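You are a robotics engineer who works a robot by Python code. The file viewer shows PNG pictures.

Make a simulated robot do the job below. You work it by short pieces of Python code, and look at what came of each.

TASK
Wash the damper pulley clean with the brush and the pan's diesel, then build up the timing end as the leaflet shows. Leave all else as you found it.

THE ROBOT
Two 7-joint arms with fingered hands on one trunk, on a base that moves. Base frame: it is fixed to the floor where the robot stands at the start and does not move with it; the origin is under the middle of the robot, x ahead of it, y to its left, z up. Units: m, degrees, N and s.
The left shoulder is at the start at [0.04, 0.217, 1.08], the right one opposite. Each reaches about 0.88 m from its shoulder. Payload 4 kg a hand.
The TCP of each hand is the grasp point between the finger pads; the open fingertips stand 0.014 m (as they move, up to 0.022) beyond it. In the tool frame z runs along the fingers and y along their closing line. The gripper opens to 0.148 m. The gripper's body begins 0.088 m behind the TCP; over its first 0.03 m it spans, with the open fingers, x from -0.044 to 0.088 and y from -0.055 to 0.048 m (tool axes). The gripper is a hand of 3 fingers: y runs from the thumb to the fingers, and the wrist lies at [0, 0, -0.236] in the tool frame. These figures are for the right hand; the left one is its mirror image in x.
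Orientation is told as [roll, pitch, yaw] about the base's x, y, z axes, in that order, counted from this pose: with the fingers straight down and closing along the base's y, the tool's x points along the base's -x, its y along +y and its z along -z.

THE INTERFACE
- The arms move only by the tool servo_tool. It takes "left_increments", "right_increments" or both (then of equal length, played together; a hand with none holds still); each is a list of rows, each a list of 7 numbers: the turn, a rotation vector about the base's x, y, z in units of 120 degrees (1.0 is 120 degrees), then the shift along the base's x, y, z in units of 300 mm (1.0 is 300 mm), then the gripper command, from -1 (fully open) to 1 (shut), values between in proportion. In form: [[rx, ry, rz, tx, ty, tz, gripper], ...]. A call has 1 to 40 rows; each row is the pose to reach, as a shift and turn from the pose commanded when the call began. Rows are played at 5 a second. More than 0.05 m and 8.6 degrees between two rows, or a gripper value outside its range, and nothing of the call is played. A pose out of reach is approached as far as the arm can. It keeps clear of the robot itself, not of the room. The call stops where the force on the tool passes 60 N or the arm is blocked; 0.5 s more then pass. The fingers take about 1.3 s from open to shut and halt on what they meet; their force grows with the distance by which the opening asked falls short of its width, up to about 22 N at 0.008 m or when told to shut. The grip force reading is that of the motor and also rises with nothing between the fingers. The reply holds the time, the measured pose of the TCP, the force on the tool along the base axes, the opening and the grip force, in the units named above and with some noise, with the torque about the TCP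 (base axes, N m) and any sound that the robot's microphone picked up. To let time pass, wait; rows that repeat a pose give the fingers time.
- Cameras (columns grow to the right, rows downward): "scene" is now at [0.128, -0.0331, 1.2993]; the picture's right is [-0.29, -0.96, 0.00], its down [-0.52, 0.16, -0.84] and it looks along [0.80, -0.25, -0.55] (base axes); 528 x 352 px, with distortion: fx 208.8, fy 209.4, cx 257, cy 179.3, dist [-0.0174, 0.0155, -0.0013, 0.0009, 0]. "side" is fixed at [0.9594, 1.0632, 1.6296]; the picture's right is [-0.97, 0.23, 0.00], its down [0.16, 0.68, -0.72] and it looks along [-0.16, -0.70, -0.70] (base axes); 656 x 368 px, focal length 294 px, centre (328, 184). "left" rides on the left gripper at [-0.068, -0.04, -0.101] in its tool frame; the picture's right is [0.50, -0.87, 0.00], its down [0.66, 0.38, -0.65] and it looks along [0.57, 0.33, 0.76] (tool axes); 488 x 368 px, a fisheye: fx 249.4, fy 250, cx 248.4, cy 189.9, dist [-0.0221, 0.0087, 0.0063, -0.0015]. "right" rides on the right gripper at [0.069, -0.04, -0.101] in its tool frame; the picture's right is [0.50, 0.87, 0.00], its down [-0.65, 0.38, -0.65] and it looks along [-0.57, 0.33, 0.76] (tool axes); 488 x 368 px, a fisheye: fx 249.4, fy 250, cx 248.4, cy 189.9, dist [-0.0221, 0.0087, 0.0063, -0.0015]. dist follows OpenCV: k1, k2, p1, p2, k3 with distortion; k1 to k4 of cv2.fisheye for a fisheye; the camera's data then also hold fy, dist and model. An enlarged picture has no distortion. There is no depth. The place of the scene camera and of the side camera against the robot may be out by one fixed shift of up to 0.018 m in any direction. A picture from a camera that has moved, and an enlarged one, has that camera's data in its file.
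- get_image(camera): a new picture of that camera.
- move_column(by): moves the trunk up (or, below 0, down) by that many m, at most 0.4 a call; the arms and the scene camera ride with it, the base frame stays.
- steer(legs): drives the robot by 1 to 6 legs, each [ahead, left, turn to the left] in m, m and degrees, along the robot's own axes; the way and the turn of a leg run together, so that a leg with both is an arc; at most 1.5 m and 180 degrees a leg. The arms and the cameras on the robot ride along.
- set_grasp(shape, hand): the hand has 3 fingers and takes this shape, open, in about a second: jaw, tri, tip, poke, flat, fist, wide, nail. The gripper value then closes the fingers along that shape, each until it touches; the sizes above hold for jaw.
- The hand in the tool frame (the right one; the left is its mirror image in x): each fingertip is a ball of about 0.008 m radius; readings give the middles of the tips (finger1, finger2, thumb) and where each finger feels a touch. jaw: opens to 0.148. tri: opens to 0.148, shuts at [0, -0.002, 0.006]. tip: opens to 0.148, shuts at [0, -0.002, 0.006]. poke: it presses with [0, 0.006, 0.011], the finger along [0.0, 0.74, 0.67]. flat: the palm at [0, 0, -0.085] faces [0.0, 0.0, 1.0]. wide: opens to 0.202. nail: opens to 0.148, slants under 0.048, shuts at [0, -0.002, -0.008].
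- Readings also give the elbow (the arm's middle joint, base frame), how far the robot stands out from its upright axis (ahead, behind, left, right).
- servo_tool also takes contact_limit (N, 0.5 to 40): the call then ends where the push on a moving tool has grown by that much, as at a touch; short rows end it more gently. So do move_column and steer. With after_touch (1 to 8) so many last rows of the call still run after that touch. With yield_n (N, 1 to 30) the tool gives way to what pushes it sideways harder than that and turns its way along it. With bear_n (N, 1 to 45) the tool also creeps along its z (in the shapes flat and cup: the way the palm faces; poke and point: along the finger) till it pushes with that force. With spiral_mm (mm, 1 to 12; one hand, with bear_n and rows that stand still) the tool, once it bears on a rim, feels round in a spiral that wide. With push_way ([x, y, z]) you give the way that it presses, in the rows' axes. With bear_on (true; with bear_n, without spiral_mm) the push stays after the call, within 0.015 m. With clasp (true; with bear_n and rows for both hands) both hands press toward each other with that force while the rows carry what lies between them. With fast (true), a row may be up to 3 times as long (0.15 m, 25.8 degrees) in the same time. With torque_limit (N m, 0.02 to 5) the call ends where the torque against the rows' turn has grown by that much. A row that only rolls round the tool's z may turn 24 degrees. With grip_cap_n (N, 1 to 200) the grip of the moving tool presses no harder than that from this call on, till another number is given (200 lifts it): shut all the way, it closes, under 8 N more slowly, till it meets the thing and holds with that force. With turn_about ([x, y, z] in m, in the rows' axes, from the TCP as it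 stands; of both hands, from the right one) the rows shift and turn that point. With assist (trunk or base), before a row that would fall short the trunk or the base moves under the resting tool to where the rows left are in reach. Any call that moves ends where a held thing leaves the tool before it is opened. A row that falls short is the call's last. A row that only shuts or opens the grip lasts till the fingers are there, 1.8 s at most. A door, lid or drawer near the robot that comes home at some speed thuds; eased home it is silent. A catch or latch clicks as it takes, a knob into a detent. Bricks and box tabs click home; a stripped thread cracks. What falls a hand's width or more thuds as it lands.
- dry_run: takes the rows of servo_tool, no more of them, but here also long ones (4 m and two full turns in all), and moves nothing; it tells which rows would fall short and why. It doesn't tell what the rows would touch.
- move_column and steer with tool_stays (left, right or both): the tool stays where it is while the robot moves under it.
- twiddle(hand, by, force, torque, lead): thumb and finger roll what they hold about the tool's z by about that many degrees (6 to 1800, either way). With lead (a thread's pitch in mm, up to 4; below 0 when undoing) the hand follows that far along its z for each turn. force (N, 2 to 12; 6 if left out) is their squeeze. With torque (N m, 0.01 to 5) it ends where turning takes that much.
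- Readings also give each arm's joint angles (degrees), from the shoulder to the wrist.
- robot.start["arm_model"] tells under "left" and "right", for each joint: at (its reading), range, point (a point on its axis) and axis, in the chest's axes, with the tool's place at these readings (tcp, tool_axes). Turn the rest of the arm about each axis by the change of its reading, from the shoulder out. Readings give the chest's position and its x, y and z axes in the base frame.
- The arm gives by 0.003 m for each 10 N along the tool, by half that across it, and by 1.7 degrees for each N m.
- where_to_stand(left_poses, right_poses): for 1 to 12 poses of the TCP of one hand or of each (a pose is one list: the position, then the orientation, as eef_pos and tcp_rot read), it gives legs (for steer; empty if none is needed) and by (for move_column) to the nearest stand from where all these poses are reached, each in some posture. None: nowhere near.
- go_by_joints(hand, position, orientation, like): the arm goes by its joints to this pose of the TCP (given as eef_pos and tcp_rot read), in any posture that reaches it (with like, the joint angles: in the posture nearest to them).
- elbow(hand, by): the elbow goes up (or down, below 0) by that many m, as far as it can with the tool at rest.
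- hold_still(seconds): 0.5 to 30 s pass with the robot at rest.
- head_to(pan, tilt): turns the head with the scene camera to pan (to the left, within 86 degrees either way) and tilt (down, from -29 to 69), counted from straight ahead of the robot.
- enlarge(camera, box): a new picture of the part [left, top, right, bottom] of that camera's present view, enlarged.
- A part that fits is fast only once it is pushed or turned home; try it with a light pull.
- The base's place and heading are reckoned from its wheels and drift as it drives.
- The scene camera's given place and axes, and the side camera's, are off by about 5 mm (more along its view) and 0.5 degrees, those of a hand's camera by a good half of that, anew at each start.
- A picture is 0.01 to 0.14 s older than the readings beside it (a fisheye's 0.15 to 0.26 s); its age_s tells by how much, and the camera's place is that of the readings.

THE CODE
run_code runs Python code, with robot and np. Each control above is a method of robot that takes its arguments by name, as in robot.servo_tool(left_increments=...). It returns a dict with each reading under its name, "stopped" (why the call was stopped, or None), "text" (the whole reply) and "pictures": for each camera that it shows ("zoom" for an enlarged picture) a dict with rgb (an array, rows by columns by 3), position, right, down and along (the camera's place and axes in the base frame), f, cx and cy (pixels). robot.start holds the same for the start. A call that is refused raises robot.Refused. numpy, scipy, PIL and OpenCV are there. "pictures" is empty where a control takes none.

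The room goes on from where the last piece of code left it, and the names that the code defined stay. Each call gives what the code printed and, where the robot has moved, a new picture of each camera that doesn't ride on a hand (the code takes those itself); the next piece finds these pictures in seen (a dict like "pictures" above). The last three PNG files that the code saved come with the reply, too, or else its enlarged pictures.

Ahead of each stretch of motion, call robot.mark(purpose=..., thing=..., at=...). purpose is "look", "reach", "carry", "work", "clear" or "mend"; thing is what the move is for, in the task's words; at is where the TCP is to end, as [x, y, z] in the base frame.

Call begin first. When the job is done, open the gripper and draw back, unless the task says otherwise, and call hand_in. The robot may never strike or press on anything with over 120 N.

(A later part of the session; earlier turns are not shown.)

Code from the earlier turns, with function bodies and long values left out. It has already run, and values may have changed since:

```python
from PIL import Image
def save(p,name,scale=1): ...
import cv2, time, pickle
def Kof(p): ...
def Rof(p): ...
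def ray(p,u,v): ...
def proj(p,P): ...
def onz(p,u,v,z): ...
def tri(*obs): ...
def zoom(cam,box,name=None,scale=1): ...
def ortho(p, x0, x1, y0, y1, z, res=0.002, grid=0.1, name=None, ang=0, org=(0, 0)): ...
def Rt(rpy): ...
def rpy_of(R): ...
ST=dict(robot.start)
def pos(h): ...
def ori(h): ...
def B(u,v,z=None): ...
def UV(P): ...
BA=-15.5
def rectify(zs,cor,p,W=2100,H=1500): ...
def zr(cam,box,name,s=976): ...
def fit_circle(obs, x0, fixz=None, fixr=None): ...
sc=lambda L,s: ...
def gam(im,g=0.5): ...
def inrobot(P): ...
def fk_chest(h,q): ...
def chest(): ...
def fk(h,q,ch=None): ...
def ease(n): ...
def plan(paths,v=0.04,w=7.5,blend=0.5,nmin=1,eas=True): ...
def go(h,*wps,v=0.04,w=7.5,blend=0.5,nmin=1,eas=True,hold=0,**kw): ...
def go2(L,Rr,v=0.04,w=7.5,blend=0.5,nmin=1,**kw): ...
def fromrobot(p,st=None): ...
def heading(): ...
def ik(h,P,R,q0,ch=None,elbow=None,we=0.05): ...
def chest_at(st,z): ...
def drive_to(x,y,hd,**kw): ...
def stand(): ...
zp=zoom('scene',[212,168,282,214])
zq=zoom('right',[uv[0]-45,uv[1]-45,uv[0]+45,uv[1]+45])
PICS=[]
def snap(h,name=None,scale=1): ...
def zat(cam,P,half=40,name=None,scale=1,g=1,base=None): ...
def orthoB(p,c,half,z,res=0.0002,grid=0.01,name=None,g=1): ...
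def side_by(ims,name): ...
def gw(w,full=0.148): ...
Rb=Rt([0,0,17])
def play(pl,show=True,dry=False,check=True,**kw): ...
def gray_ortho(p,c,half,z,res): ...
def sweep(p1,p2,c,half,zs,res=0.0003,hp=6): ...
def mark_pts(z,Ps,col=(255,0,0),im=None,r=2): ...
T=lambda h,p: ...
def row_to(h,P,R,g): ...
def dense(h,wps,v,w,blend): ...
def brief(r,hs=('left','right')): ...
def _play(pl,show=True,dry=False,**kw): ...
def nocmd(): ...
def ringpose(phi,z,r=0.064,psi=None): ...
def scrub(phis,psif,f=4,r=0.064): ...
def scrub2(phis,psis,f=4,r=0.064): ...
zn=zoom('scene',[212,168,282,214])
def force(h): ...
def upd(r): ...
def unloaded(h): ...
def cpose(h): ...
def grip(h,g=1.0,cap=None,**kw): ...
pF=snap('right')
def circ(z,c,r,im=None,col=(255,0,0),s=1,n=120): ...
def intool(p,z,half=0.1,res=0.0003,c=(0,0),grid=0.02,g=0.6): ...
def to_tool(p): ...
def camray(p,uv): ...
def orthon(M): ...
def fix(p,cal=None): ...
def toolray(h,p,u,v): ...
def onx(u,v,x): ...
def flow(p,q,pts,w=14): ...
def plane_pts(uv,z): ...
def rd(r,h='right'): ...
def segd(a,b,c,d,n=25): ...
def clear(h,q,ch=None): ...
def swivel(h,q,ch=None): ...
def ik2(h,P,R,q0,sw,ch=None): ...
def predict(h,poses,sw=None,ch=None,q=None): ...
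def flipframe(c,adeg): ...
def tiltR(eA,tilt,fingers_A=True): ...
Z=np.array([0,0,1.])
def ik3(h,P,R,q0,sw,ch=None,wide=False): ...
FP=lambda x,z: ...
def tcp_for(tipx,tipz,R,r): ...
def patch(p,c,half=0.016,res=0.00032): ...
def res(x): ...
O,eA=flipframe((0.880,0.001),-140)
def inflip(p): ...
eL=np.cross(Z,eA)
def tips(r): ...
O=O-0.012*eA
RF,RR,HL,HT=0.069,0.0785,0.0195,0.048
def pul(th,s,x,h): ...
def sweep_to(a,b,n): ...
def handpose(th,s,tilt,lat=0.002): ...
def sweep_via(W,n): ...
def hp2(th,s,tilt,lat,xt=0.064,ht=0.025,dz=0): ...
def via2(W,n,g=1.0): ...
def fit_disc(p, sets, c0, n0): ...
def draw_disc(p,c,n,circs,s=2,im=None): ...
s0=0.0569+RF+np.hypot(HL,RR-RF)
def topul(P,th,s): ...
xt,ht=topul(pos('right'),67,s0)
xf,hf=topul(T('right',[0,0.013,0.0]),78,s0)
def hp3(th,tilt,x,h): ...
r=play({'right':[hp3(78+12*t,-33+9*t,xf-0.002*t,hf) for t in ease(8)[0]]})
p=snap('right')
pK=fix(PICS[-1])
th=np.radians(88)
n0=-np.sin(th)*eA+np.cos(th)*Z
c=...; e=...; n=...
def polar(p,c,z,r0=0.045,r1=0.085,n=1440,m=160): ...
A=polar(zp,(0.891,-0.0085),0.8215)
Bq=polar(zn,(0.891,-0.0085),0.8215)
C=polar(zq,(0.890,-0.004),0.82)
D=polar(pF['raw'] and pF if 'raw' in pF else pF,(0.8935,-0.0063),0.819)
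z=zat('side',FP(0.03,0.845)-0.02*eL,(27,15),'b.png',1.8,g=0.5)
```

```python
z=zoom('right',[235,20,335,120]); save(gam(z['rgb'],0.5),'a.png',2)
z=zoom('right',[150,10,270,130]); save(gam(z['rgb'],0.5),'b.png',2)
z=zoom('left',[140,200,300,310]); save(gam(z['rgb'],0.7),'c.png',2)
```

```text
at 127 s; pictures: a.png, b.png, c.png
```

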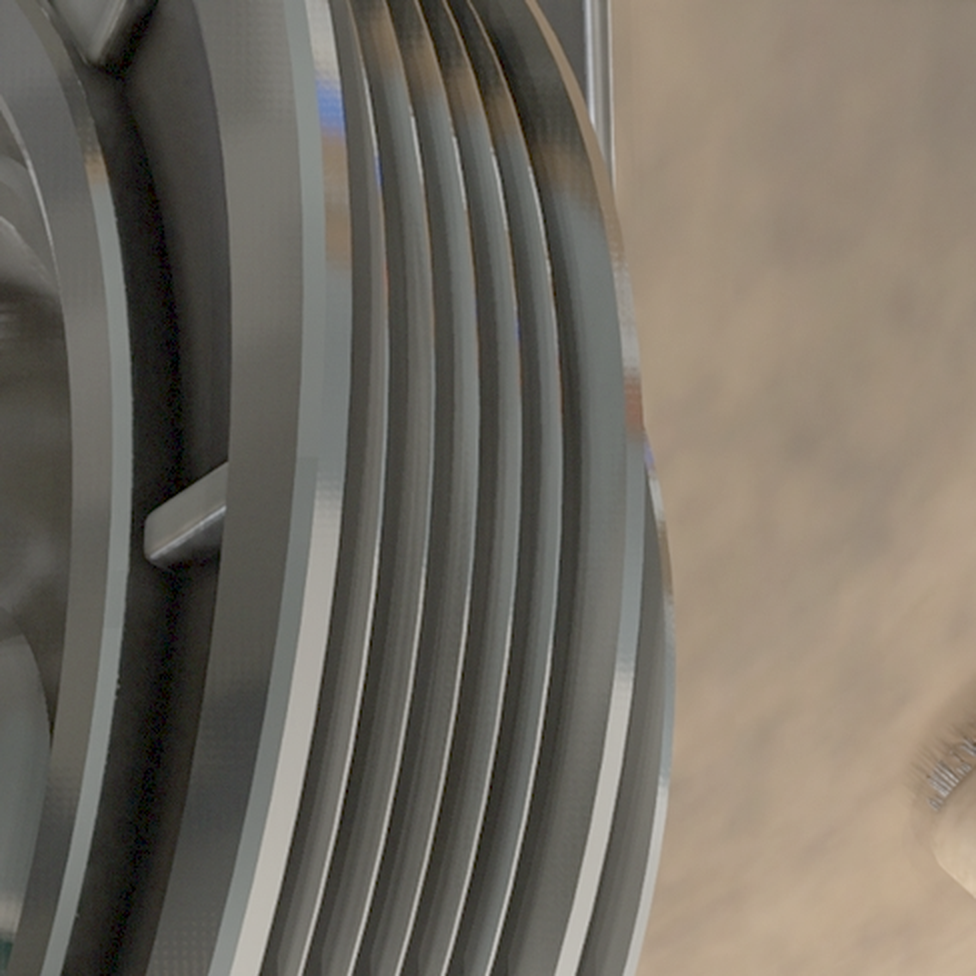

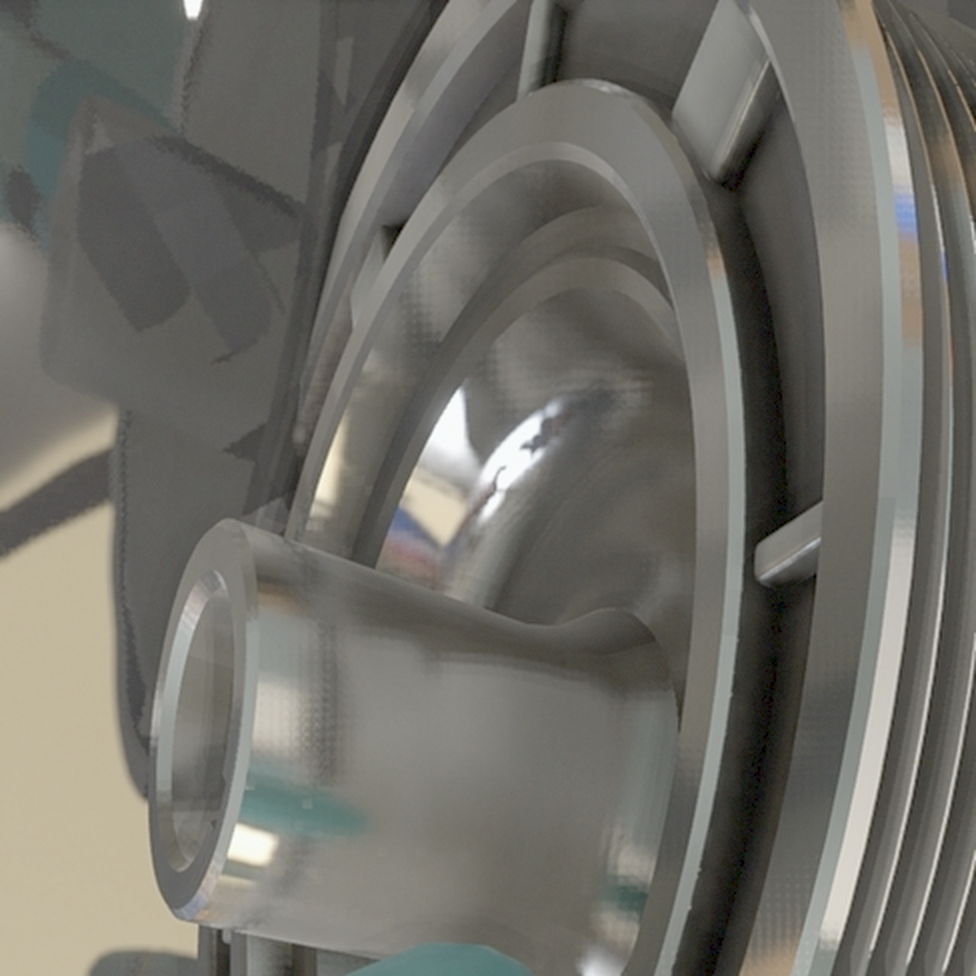

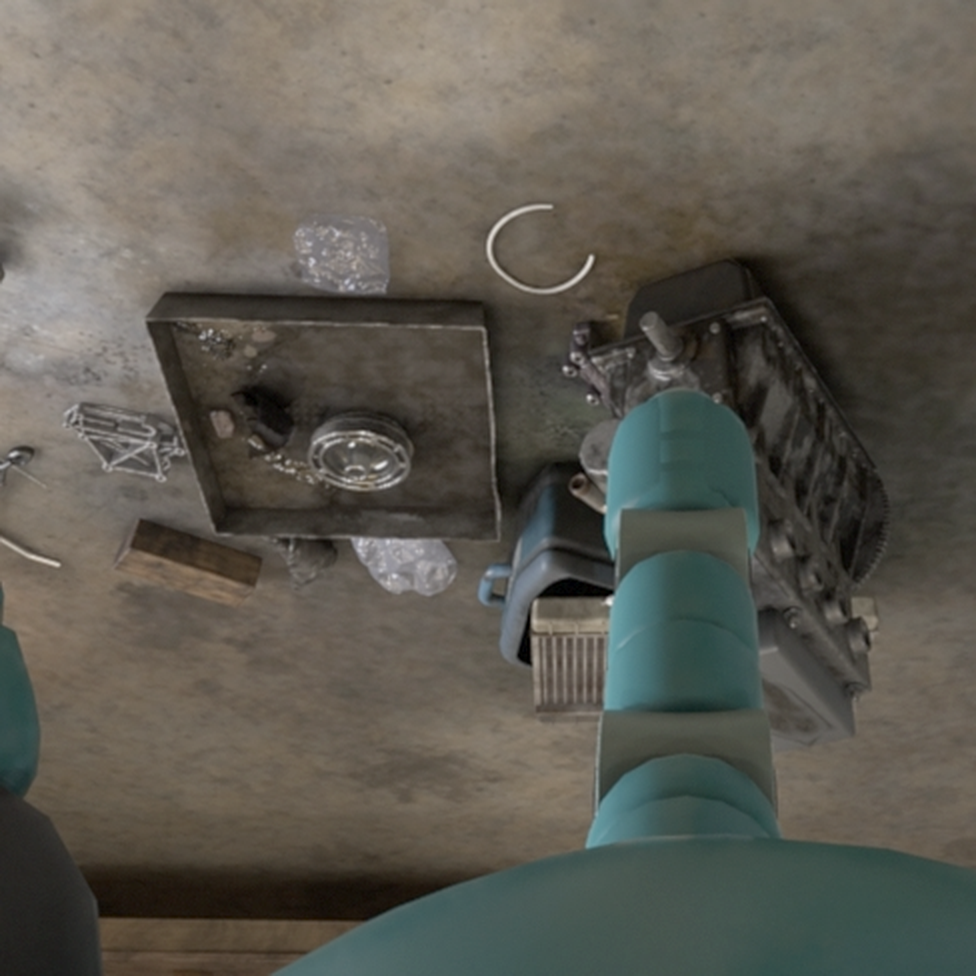

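```python
z=zoom('left',[178,254,234,300]); save(gam(z['rgb'],0.7),'a.png',2.2); print(z['f'])
z['hand']='left'; print(UV(onz(z,244,244,0.05)))
```

```text
1820.5
[-1.7506  0.6233  0.05  ]
at 127 s; pictures: a.png
```

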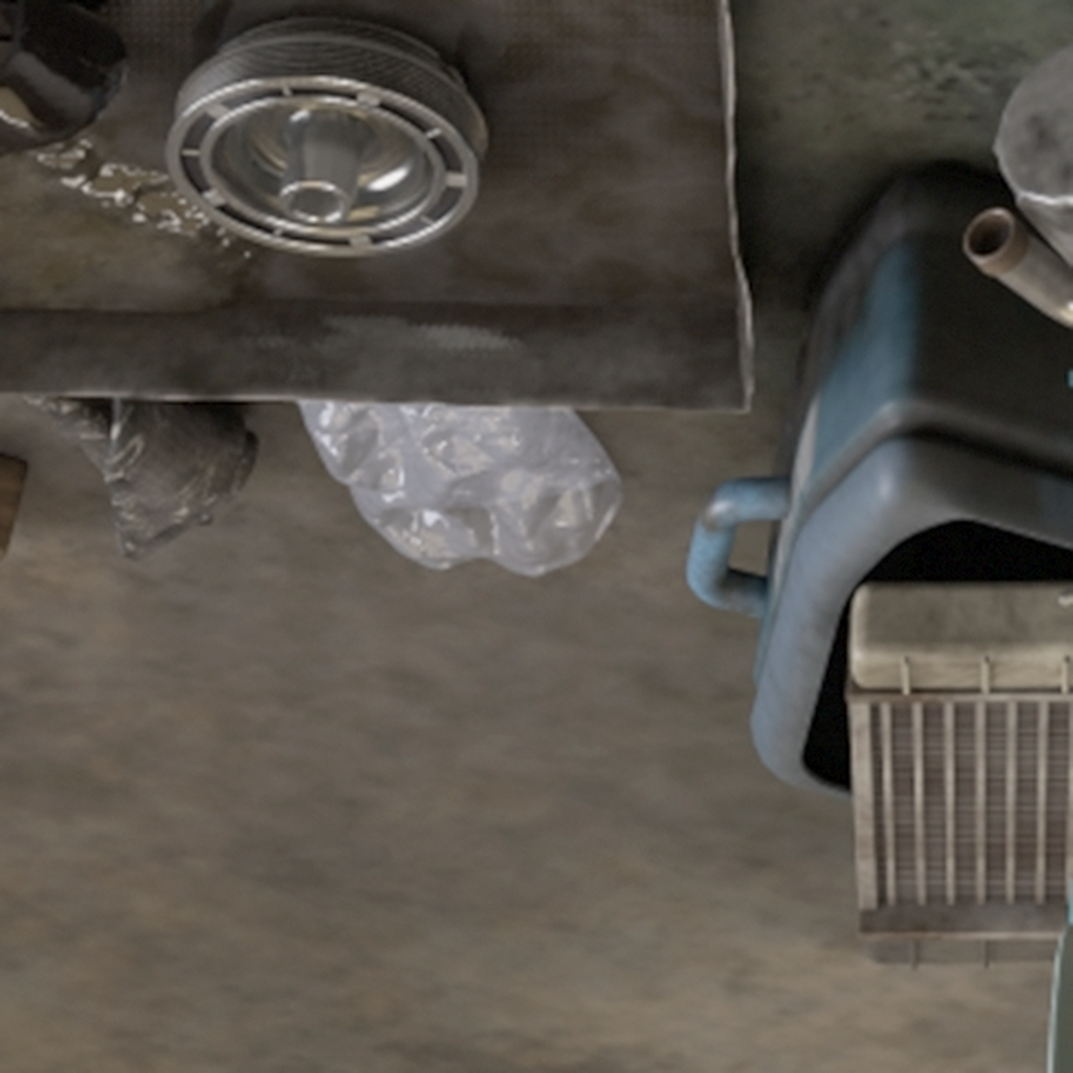

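```python
robot.mark(purpose='work',thing='lay the damper pulley back to wash its back fully',at=list(handpose(0,0,30)[0]))
r=play({'right':[hp3(90-12*t,-24-11*t,xf-0.002*(1-t)+0.002*np.sin(np.pi*t),hf) for t in ease(8)[0]]}); tips(r)
r=grip('right',1.0,cap=200); tips(r)
p=snap('right'); save(gam(p['rgb'],0.6),'a.png',1.5)
```

```text
t=128.8 stop=None
 right uvz=[ 0.8173 -0.0229  0.9081] rot=[35.1, -0.2, 114.4] F=[-2.9, -2.5, 3.8] T=[-0.04, 0.08, -0.03] w=0.03 gf=5.5 el=[ 0.74 -0.13  1.21]
   touch=[[0.0183, 0.0147, 0.0041], [-0.019, 0.0147, 0.0036], [-0.0001, -0.0215, -0.0056]]
tips [array([ 0.092 , -0.0062,  0.9144]), array([ 0.0918, -0.0382,  0.9149]), array([ 0.0614, -0.0224,  0.8912])] 
touch [array([ 0.0899, -0.0037,  0.9131]), array([ 0.0895, -0.041 ,  0.9137]), array([ 0.0546, -0.0221,  0.9003])]
t=129.6 stop=None
 right uvz=[ 0.8183 -0.0239  0.905 ] rot=[35.6, -0.2, 114.3] F=[-3.05, -2.6, 2.3] T=[-0.18, 0.34, -0.01] w=0.0283 gf=22.1 el=[ 0.74 -0.13  1.2 ]
   touch=[[0.0124, 0.0138, 0.0051], [-0.0123, 0.0137, 0.0044], [-0.0004, -0.0222, -0.0086]]
tips [array([ 0.0911, -0.0101,  0.9137]), array([ 0.0912, -0.0305,  0.9141]), array([ 0.0631, -0.0199,  0.8896])] 
touch [array([ 0.0895, -0.0082,  0.9088]), array([ 0.0889, -0.0329,  0.9094]), array([ 0.0522, -0.0209,  0.8991])]
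at 130 s; pictures: scene, side, a.png
```

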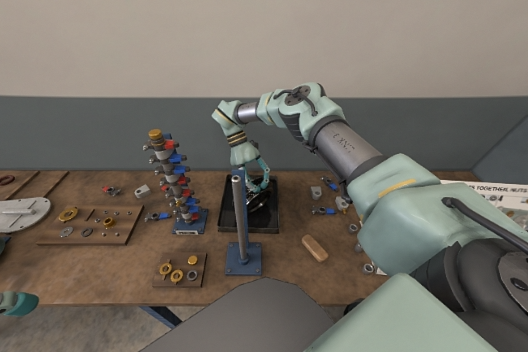

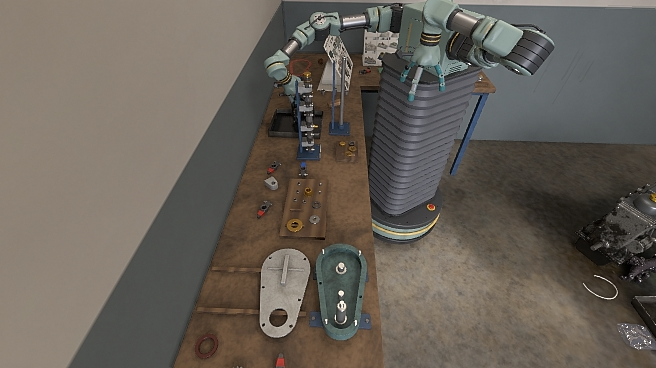

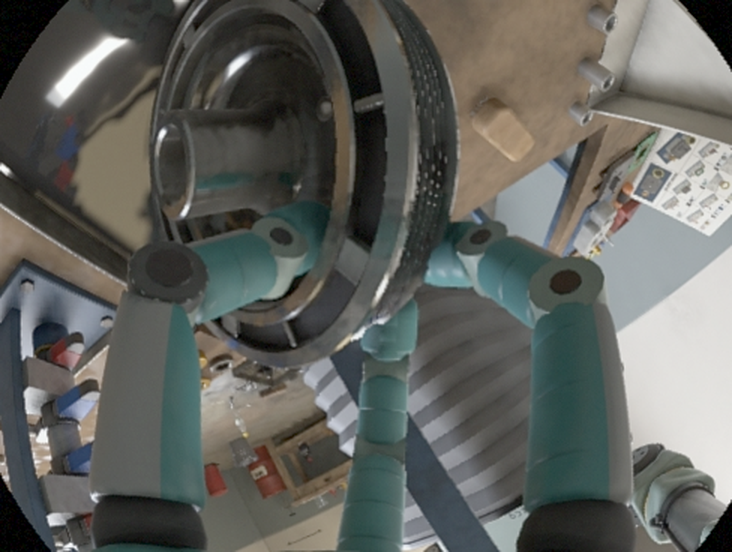

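```python
xt,ht=topul(pos('right'),78,s0); print(xt,ht)
W=[(78,s0,-35.5,-0.021,xt,ht,0),(64,s0,-20,-0.019,xt,ht,0.001),(50,0.115,-4,-0.013,0.064,0.026,0.003),(34,0.06,12,-0.004,0.064,0.026,0.003),(15,0.012,25,0.002,0.0635,0.0255,0.003)]
r=play({'right':via2(W,24)}); tips(r); print(r['right_joint angles'])
p=snap('right'); save(gam(p['rgb'],0.6),'a.png',1.5)
```

```text
0.06273900197291028 0.03079041412210969
t=134.9 stop=None
 right uvz=[ 0.8393 -0.0347  0.8216] rot=[-24.3, 0.0, 114.6] F=[-3.8, -1.6, -11.9] T=[-0.11, 0.26, 0.06] w=0.0288 gf=22.3 el=[ 0.72 -0.35  1.16]
   touch=[[0.014, 0.0117, -0.0012], [-0.0119, 0.0133, 0.0016], [0.0007, -0.0225, -0.0102]]
tips [array([0.078 , 0.0125, 0.8124]), array([ 0.0792, -0.0089,  0.8127]), array([0.0467, 0.0018, 0.8243])] 
touch [array([0.0772, 0.0152, 0.8179]), array([ 0.0776, -0.0107,  0.8147]), array([0.0498, 0.0018, 0.8402])]
[74.6, 59.7, -103.8, 108.0, -145.5, 60.5, 41.2]
at 135 s; pictures: scene, side, a.png
```

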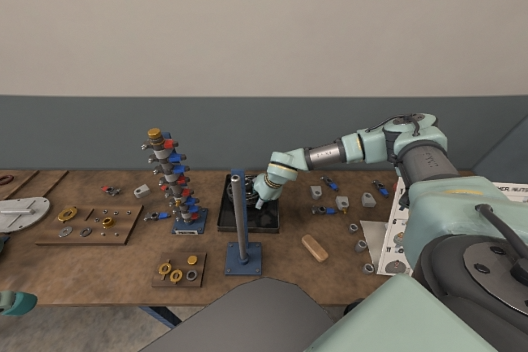

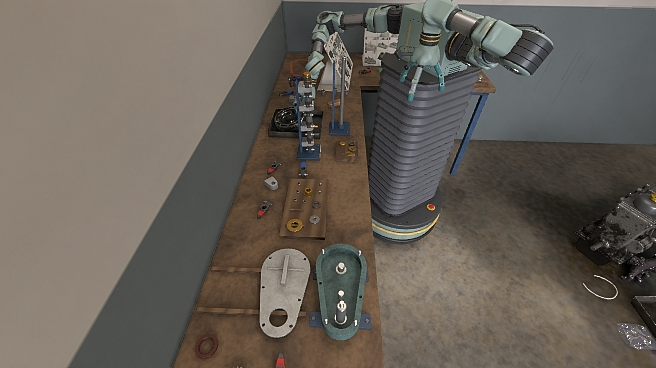

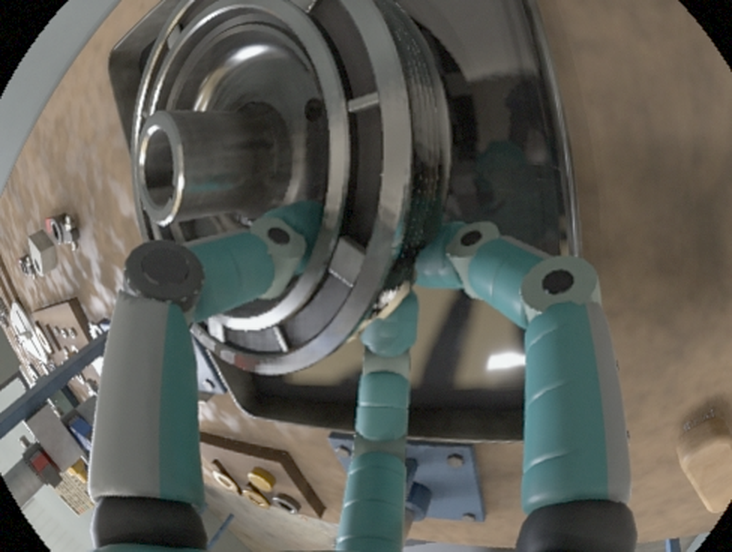

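```python
R29=tiltR(eA,29)
r=go('right',(FP(0.0635,0.805)+0.002*eL,tiltR(eA,27)),(FP(0.063,0.7905)+0.002*eL,R29),v=0.006); tips(r); print(clear('right',ST['right_joint angles']))
robot.mark(purpose='clear',thing='damper pulley',at=list(FP(0.07,0.85)))
P0,R_=cpose('right')
r=play({'right':[(P0,R_,gw(0.052,0.202))]},check=False); tips(r)
```

```text
t=137.1 stop=None
 right uvz=[ 0.8414 -0.0325  0.792 ] rot=[-30.0, 0.2, 114.5] F=[-5.2, -2.2, -0.9] T=[0.22, -0.41, 0.01] w=0.0259 gf=7.5 el=[ 0.71 -0.35  1.13]
   touch=[[0.0142, 0.0153, 0.0007], [-0.0168, 0.0166, -0.0005], [-0.0002, -0.0198, 0.0114]]
tips [array([0.0768, 0.0152, 0.7788]), array([ 0.0771, -0.0136,  0.7771]), array([0.0458, 0.001 , 0.796 ])] 
touch [array([0.076 , 0.0151, 0.7838]), array([ 0.0778, -0.0159,  0.7841]), array([0.0403, 0.0007, 0.792 ])]
(np.float64(0.029), 'elbow-leafL')
t=139.1 stop=None
 right uvz=[ 0.8414 -0.0333  0.7871] rot=[-27.2, 0.2, 114.6] F=[-1.6, -0.66, 1.33] T=[0.03, 0.1, -0.01] w=0.0525 gf=0.0 el=[ 0.71 -0.35  1.13]
   touch=[[0.0272, 0.0201, 0.0146], [-0.0266, 0.0191, 0.0146], None]
tips [array([0.0757, 0.0302, 0.7733]), array([ 0.0758, -0.0273,  0.7746]), array([0.0306, 0.0013, 0.7973])] 
touch [array([0.0748, 0.0287, 0.765 ]), array([ 0.074 , -0.0251,  0.7653]), None]
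at 139 s; pictures: scene, side
```

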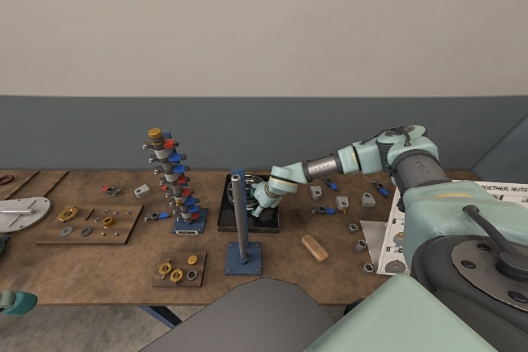

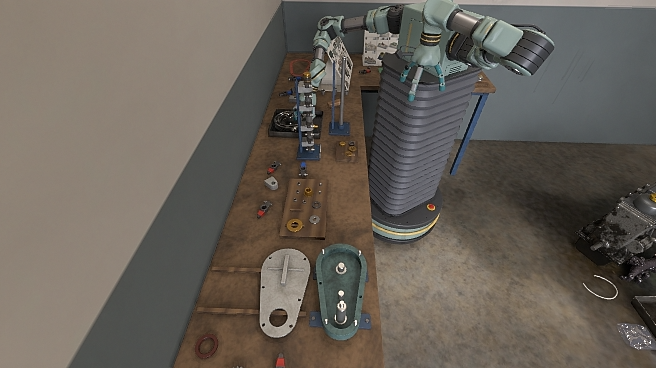

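```python
nocmd(); P0,R_=cpose('right')
r=go('right',(P0+eA*0.005+Z*0.005,None),(P0+eA*0.009+Z*0.012,None),(P0+eA*0.009+Z*0.03,None),v=0.008,blend=0.3,show=False); print(r['right_ft_force'])
robot.mark(purpose='reach',thing='brush',at=[0.574,-0.3705,0.789])
P0,_=cpose('right')
r=go('right',(P0+Z*0.03,tiltR(eA,22)),(B(0.74,-0.13,0.875),[0,0,65]),(B(0.6544,-0.2035,0.835),Rb,gw(0.075,0.202)),v=0.04); print(r['right_joint angles'],swivel('right',ST['right_joint angles']))
zb6=fix(zat('right',B(0.658,-0.211,0.796),110))
side_by([orthoB(zb6,(0.658,-0.211),0.06,0.796,res=0.00025)],'a.png')
REF=zat('scene',O+Z*0.81,(30,20)); save(gam(REF['rgb'],0.5),'b.png',2)
```

```text
[-0.1, 0.2, -0.3]
t=144.5 stop=None
 right uvz=[ 0.6537 -0.2036  0.8347] rot=[0.0, 0.0, 16.4] F=[-0.2, -0.1, -0.8] T=[-0.01, -0.03, 0.01] w=0.074 gf=0.1 el=[ 0.64 -0.46  1.18]
[60.1, 80.5, -94.8, 135.7, -143.4, 83.7, 127.7] 18.511437990131796
at 145 s; pictures: scene, side, a.png, b.png
```

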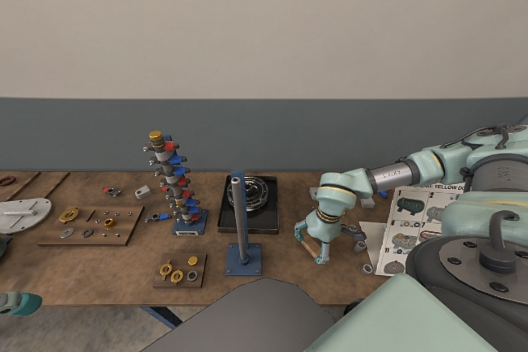

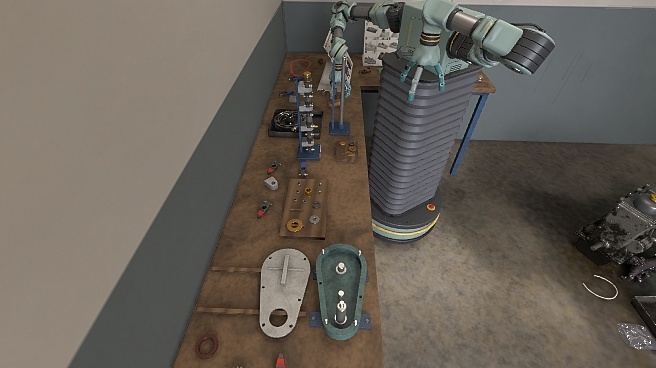

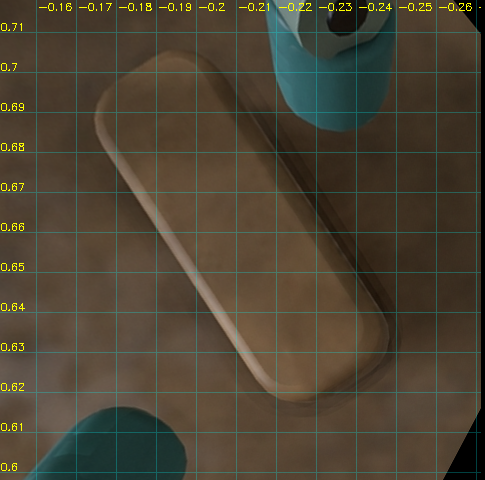

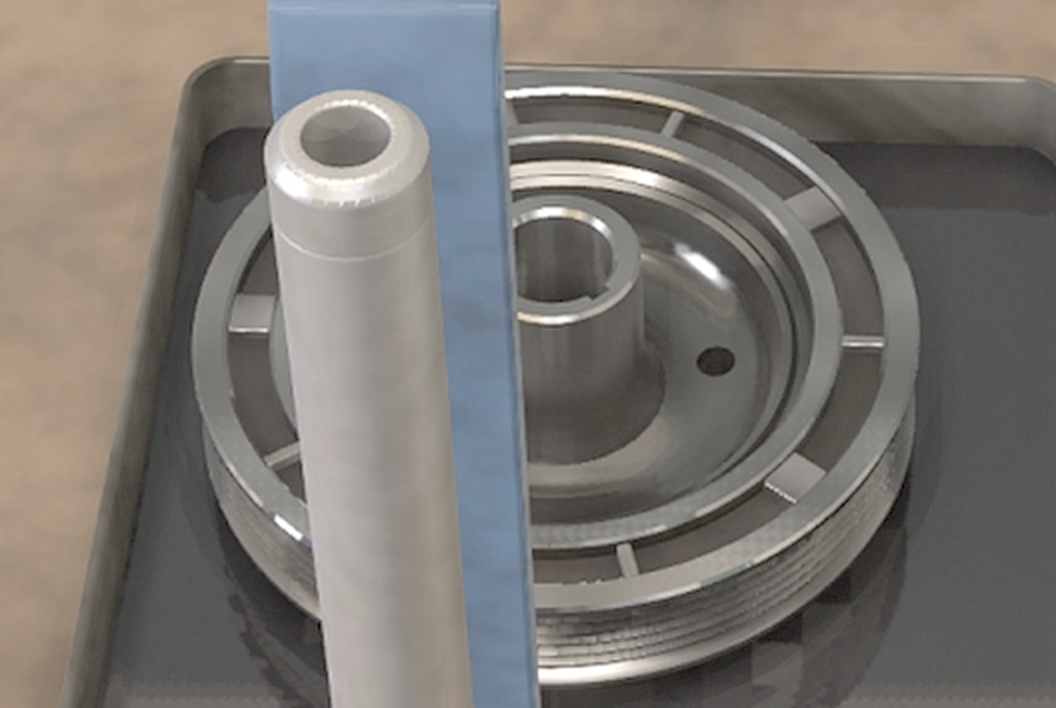

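```python
Rb=Rt([0,0,17.5]); c=B(0.660,-0.211,0.789)
r=go('right',(c+0.0087*Rb[:,1],Rb,gw(0.066,0.202)),v=0.02,show=False)
r=grip('right',1.0,cap=14); BRUSH_TCP=cpose('right')[0].copy(); print(r['right_fingertips'])
robot.mark(purpose='carry',thing='brush to the pan',at=list(B(0.768,-0.045,0.80)))
DIP=B(0.768,-0.045,0.7925); Rd=Rt([0,0,62])
r=go('right',(BRUSH_TCP+Z*0.045,None),(B(0.73,-0.13,0.85),[0,0,42]),(DIP+Z*0.052,Rd),(DIP+Z*0.022,Rd),v=0.035,show=False)
robot.mark(purpose='work',thing='dip the brush in the diesel',at=list(DIP))
r=go('right',(DIP-Z*0.006,Rd),v=0.006,contact_limit=4)
z=zat('scene',B(0.78,-0.04,0.79),(42,28),'b.png',2,g=0.6)
```

```text
t=147.3 stop=None
 right uvz=[ 0.6531 -0.2038  0.7873] rot=[0.1, 0.1, 17.3] F=[0.1, -0.07, 0.12] T=[0.0, 0.0, 0.01] w=0.0467 gf=14.3 el=[ 0.65 -0.45  1.16]
   touch=[[0.0229, 0.0084, 0.0051], [-0.0219, 0.0076, 0.0046], [-0.0002, -0.0279, 0.0067]]
[[0.0234, 0.0151, 0.0053], [-0.0214, 0.0132, 0.0056], [0.0, -0.0341, 0.007]]
t=152.4 stop=stopped in row 7 (right hand): the force on the tool changed by as much as was asked; the commanded pose now lies on the row's line, as far along as the tool got
 right uvz=[ 0.7677 -0.0445  0.7923] rot=[0.0, 0.0, 61.8] F=[0.4, 0.0, -0.4] T=[0.0, -0.04, -0.02] w=0.0414 gf=13.5 el=[ 0.73 -0.3   1.13]
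   touch=[[0.0129, 0.0064, 0.0042], [-0.0116, 0.0082, 0.0041], [-0.0004, -0.0282, 0.0058]]
  stopped in row 7 (right hand): the force on the tool changed by as much as was asked; the commanded pose now lies on the row's line, as far along as the tool got
at 152 s; pictures: scene, side, b.png
```

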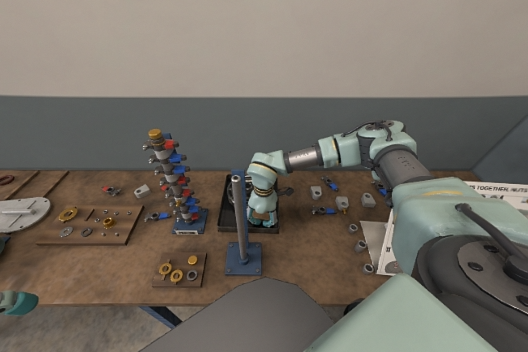

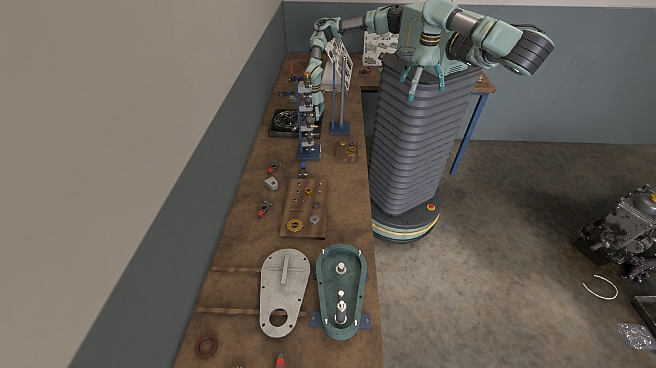

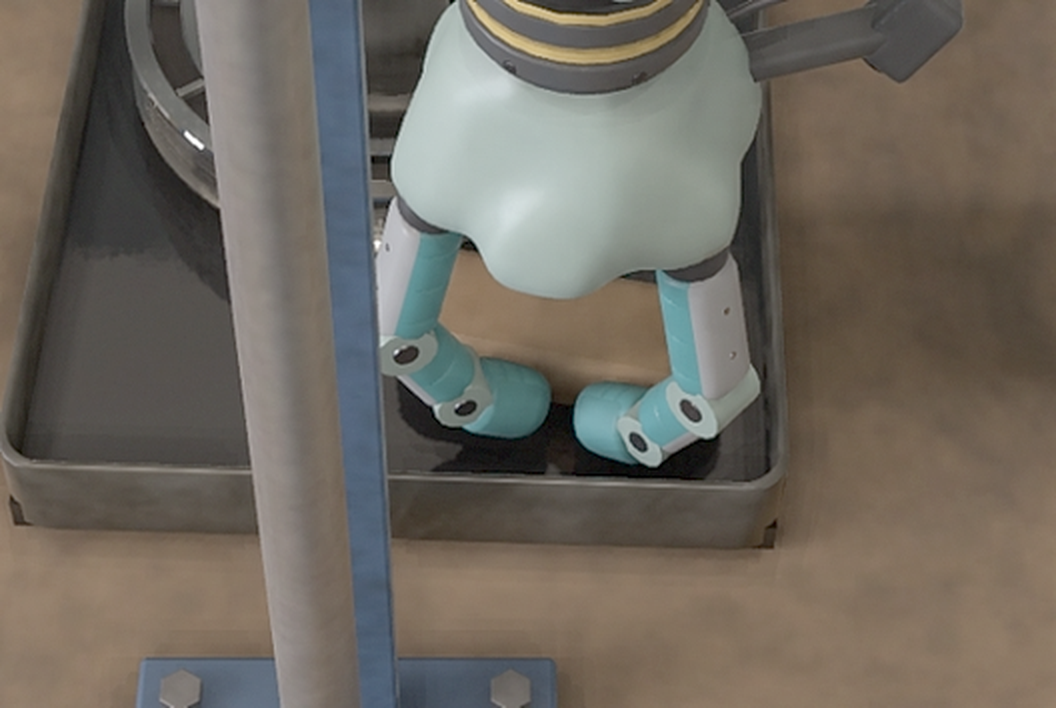

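```python
P0,_=cpose('right'); ev=B(0,1,0); eu=B(1,0,0)
def dipout(P0): return [(P0+ev*0.014+Z*0.001,None),(P0-ev*0.004+Z*0.001,None),(P0+ev*0.012+Z*0.001,None),(P0+ev*0.004+Z*0.001,None)]
r=go('right',*dipout(P0),v=0.01,blend=0.2,show=False)
PC=UV(O)[:2].copy(); print(PC)
robot.mark(purpose='work',thing='scrub the damper pulley',at=list(B(0.815,0.009,0.84)))
P0,_=cpose('right'); P1,R1=ringpose(180,0.846)
r=go('right',(P0+Z*0.055,None),(P1+Z*0.006,R1),(P1,R1),v=0.03)
pL=fix(snap('right'))
side_by([orthoB(pL,(0.889,0.009),0.1,0.8125,res=0.0004,grid=0.02,g=0.6)],'a.png')
```

```text
[0.8892 0.0087]
t=156.5 stop=None
 right uvz=[0.8179 0.0092 0.8476] rot=[-0.2, 0.1, 74.4] F=[-0.3, 0.2, -1.0] T=[0.02, 0.02, -0.01] w=0.0415 gf=13.7 el=[ 0.75 -0.25  1.17]
   touch=[[0.0111, 0.0066, 0.0026], [-0.0108, 0.0077, 0.0026], [-0.0002, -0.0272, 0.0057]]
at 156 s; pictures: scene, side, a.png
```

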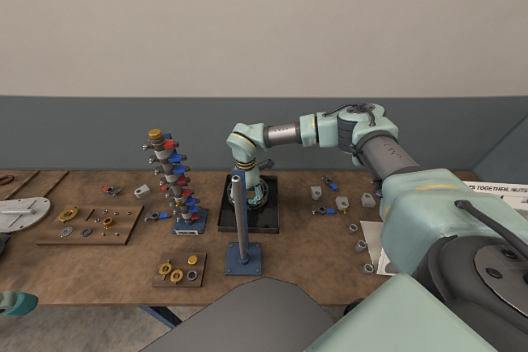

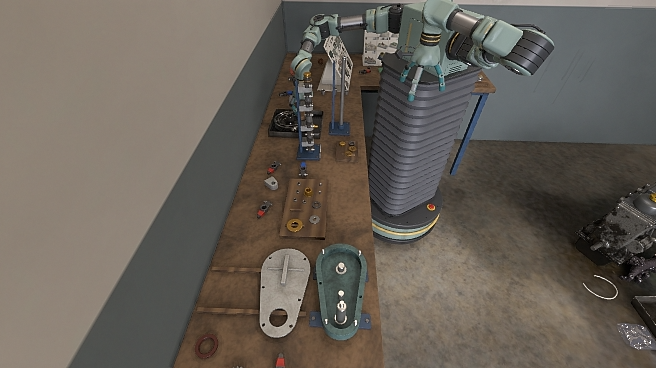

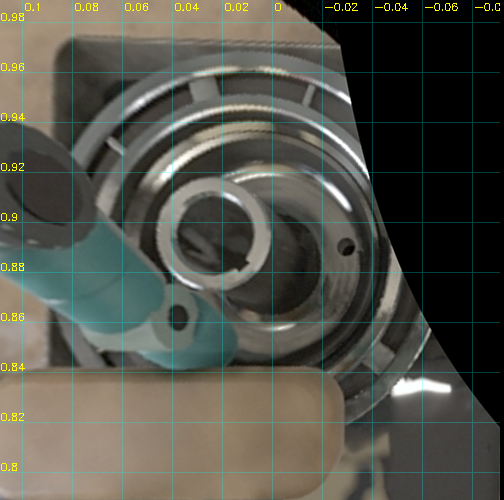

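```python
def lap_pose(phi,z,rbase=0.066,clr=0.028,psi=74.5):
    a=np.radians(phi); r_=rbase
    while True:
        d=np.array([r_*np.cos(a),r_*np.sin(a)]); b=np.radians(psi-BA); l=np.array([np.cos(b),np.sin(b)]); n=np.array([-l[1],l[0]])
        if np.hypot(max(abs(d@l)-0.045,0),max(abs(d@n)-0.018,0))>=clr: break
        r_+=0.001
    R=Rt([0,0,psi]); return B(PC[0]+d[0],PC[1]+d[1],z)+0.0095*R[:,1],R,1.0
def laps(p0,dphi,n=38,f=6,**k):
    z0=cpose('right')[0][2]
    return play({'right':[lap_pose(p0+dphi*t,z0,**k) for t in ease(n)[0]]},bear_n=f)
P1=lap_pose(180,0.83)[0]
r=go('right',(P1,R1),v=0.004,contact_limit=2)
r=laps(180,720); print(r['right_fingertips'])
if not r['stopped']: r=laps(180,-720); print(r['right_fingertips'])
z=zat('scene',O+Z*0.81,(30,20)); save(gam(z['rgb'],0.5),'b.png',2)
z=zat('right',B(0.89,-0.03,0.81),110,'a.png',2,g=0.6)
```

```text
t=158.1 stop=stopped in row 6 (right hand): the force on the tool changed by as much as was asked; the commanded pose now lies on the row's line, as far along as the tool got
 right uvz=[0.815  0.0085 0.8389] rot=[-0.3, 0.1, 74.3] F=[0.0, 0.4, 0.4] T=[0.01, 0.02, 0.03] w=0.0414 gf=14.1 el=[ 0.74 -0.25  1.16]
   touch=[[0.0113, 0.0077, 0.0031], [-0.0106, 0.0074, 0.0027], [0.0002, -0.0283, 0.0048]]
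  stopped in row 6 (right hand): the force on the tool changed by as much as was asked; the commanded pose now lies on the row's line, as far along as the tool got
t=166.4 stop=None
 right uvz=[0.8139 0.01   0.8179] rot=[0.4, 0.1, 74.7] F=[0.7, -0.5, -1.1] T=[-0.02, 0.0, -0.03] w=0.0331 gf=13.5 el=[ 0.74 -0.25  1.15]
   touch=[[0.0078, 0.006, 0.0005], [-0.0057, 0.006, 0.001], [0.0002, -0.0238, 0.0024]]
[[0.0085, 0.0106, 0.0007], [-0.0054, 0.0096, 0.0012], [0.0003, -0.0281, 0.0065]]
t=169.4 stop=stopped in row 8 (right hand): the force on the tool passed its limit at 67 N (the readings are from after the stop); the commanded pose is now the measured one
 right uvz=[0.8636 0.0775 0.8103] rot=[2.1, 0.6, 73.3] F=[-10.3, -1.5, 6.5] T=[0.04, -0.12, -0.04] w=0.0319 gf=13.5 el=[ 0.73 -0.15  1.14]
   touch=[[0.0221, 0.0182, 0.0072], [-0.0049, 0.0019, 0.0005], [-0.0012, -0.0074, 0.0006]]
  stops so far: 1, the hardest at 67 N | stopped in row 8 (right hand): the force on the tool passed its limit at 67 N (the readings are from after the stop); the commanded pose is now the measured one
[[0.0252, 0.0212, 0.0085], [-0.009, 0.0008, 0.0004], [-0.0004, -0.0064, -0.0056]]
at 169 s; hardest force stop 67 N; pictures: scene, side, b.png, a.png
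```

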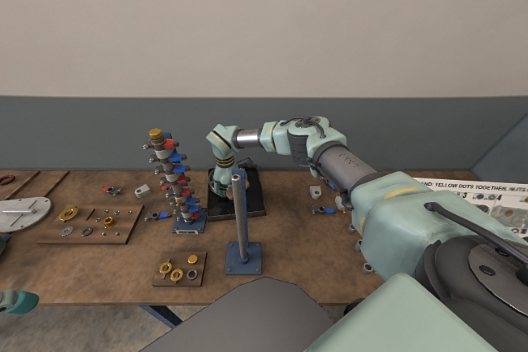

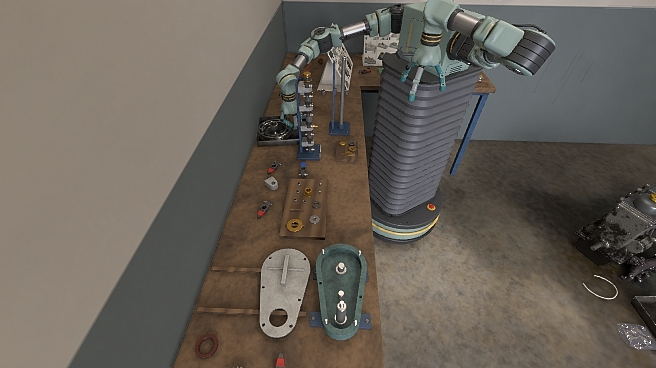

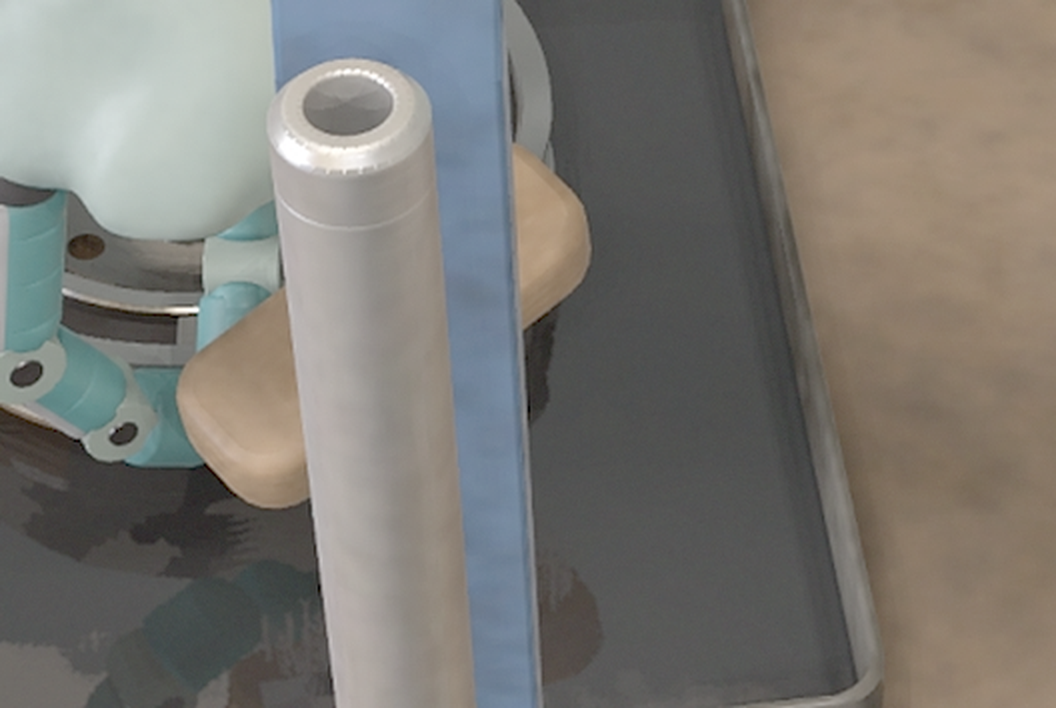

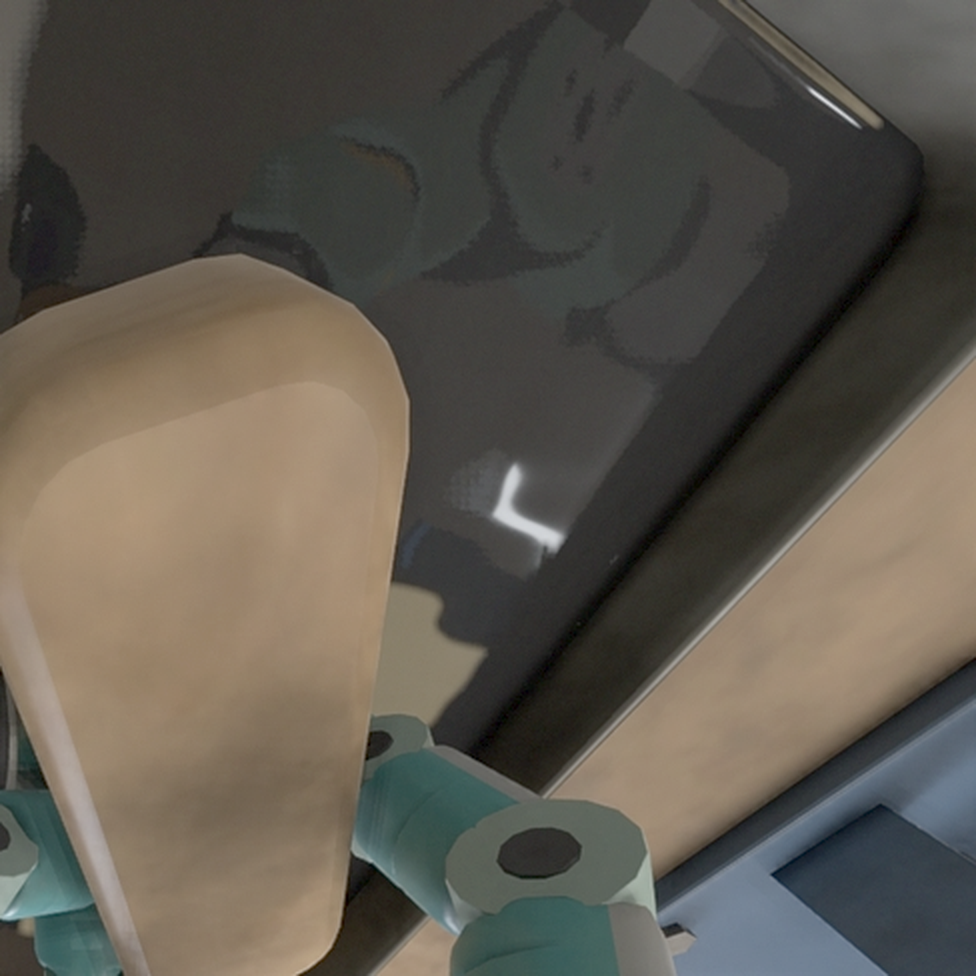

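```python
import inspect
p1=snap('side','a1.png',1.5)
p2=snap('scene','a2.png',2)
p3=snap('right','a3.png',2)
```

```text
at 169 s; pictures: a1.png, a2.png, a3.png
```

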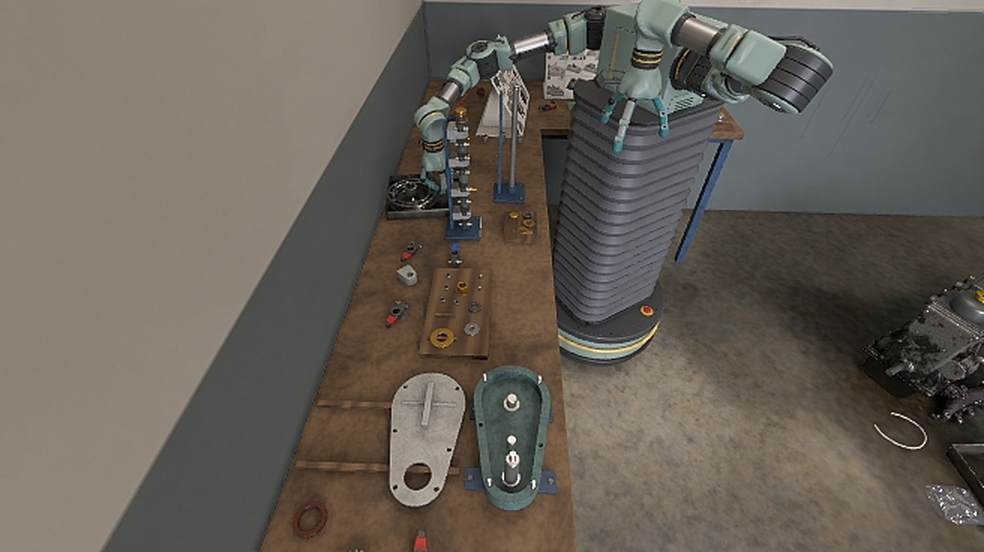

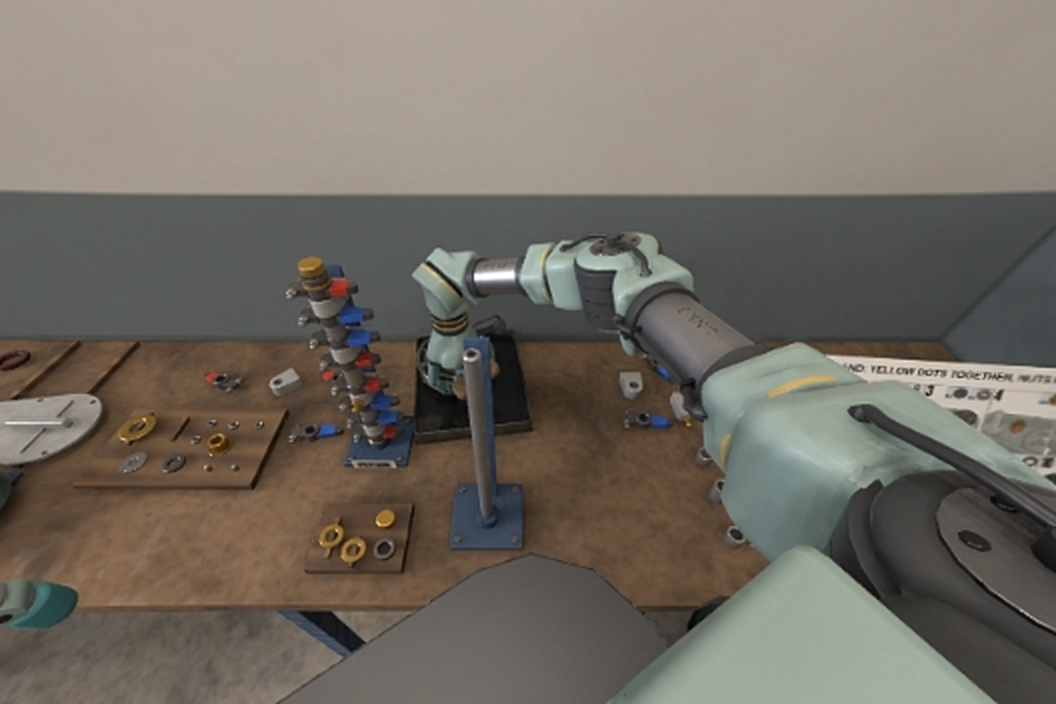

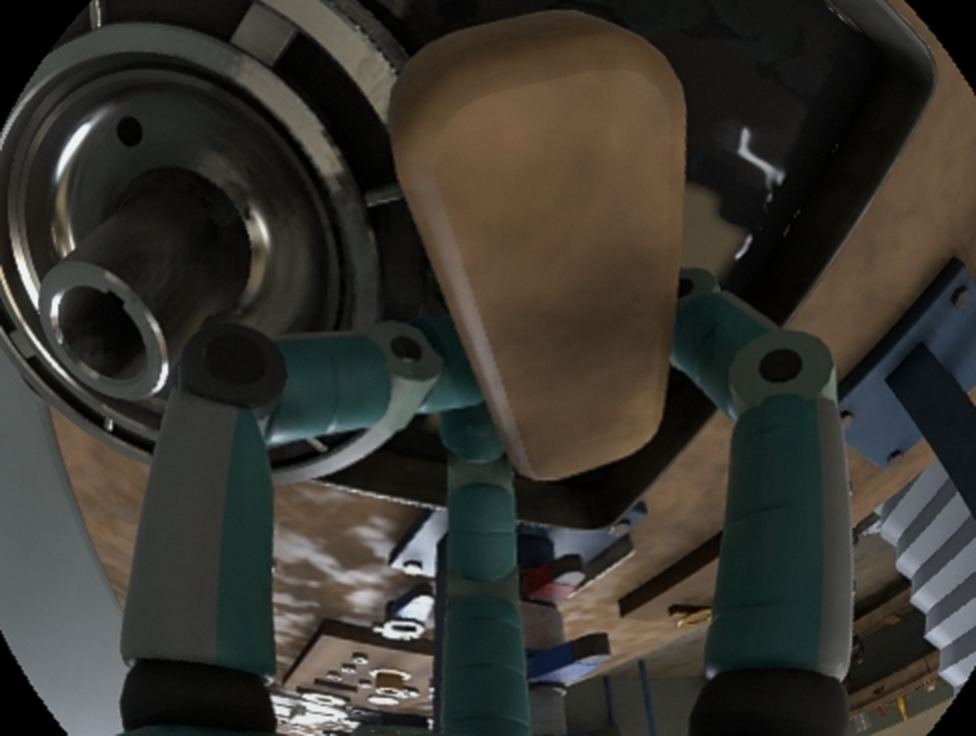

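```python
print(robot.start['arm_model'].keys())
print({k:ST[k] for k in ST if k.startswith('right')})
z1=zat('side',B(0.9,0.03,0.80),45,'a1.png',1,g=0.6)
z2=zat('scene',B(0.9,0.03,0.80),45,'a2.png',1,g=0.6)
print(z1['rgb'].shape)
```

```text
dict_keys(['left', 'right'])
{'right_eef_pos': [0.8529, -0.1561, 0.8103], 'right_tcp_rot': [2.1, 0.6, 73.3], 'right_ft_force': [-10.3, -1.5, 6.5], 'right_ft_torque': [0.04, -0.12, -0.04], 'right_gripper_width': 0.0319, 'right_gripper_force': 13.5, 'right_shape': 'wide', 'right_fingertips': [[0.0252, 0.0212, 0.0085], [-0.009, 0.0008, 0.0004], [-0.0004, -0.0064, -0.0056]], 'right_joint angles': [77.0, 27.6, -99.2, 58.3, -115.1, 85.9, 40.8], 'right_elbow': [0.6678, -0.3377, 1.1391], "right joints allow a turn about the tool's z of": [140.0, -210.0], 'right hand out of reach, approached as far as the arm can': 'row 4 (row 4: joint 4 at its end (1 is at the shoulder); short by 0.02 m and 0.0 degrees)', 'right_mean force': [0.1, -0.07, 0.12], 'right_touch': [[0.0221, 0.0182, 0.0072], [-0.0049, 0.0019, 0.0005], [-0.0012, -0.0074, 0.0006]]}
(368, 656, 3)
at 169 s; pictures: a1.png, a2.png
```

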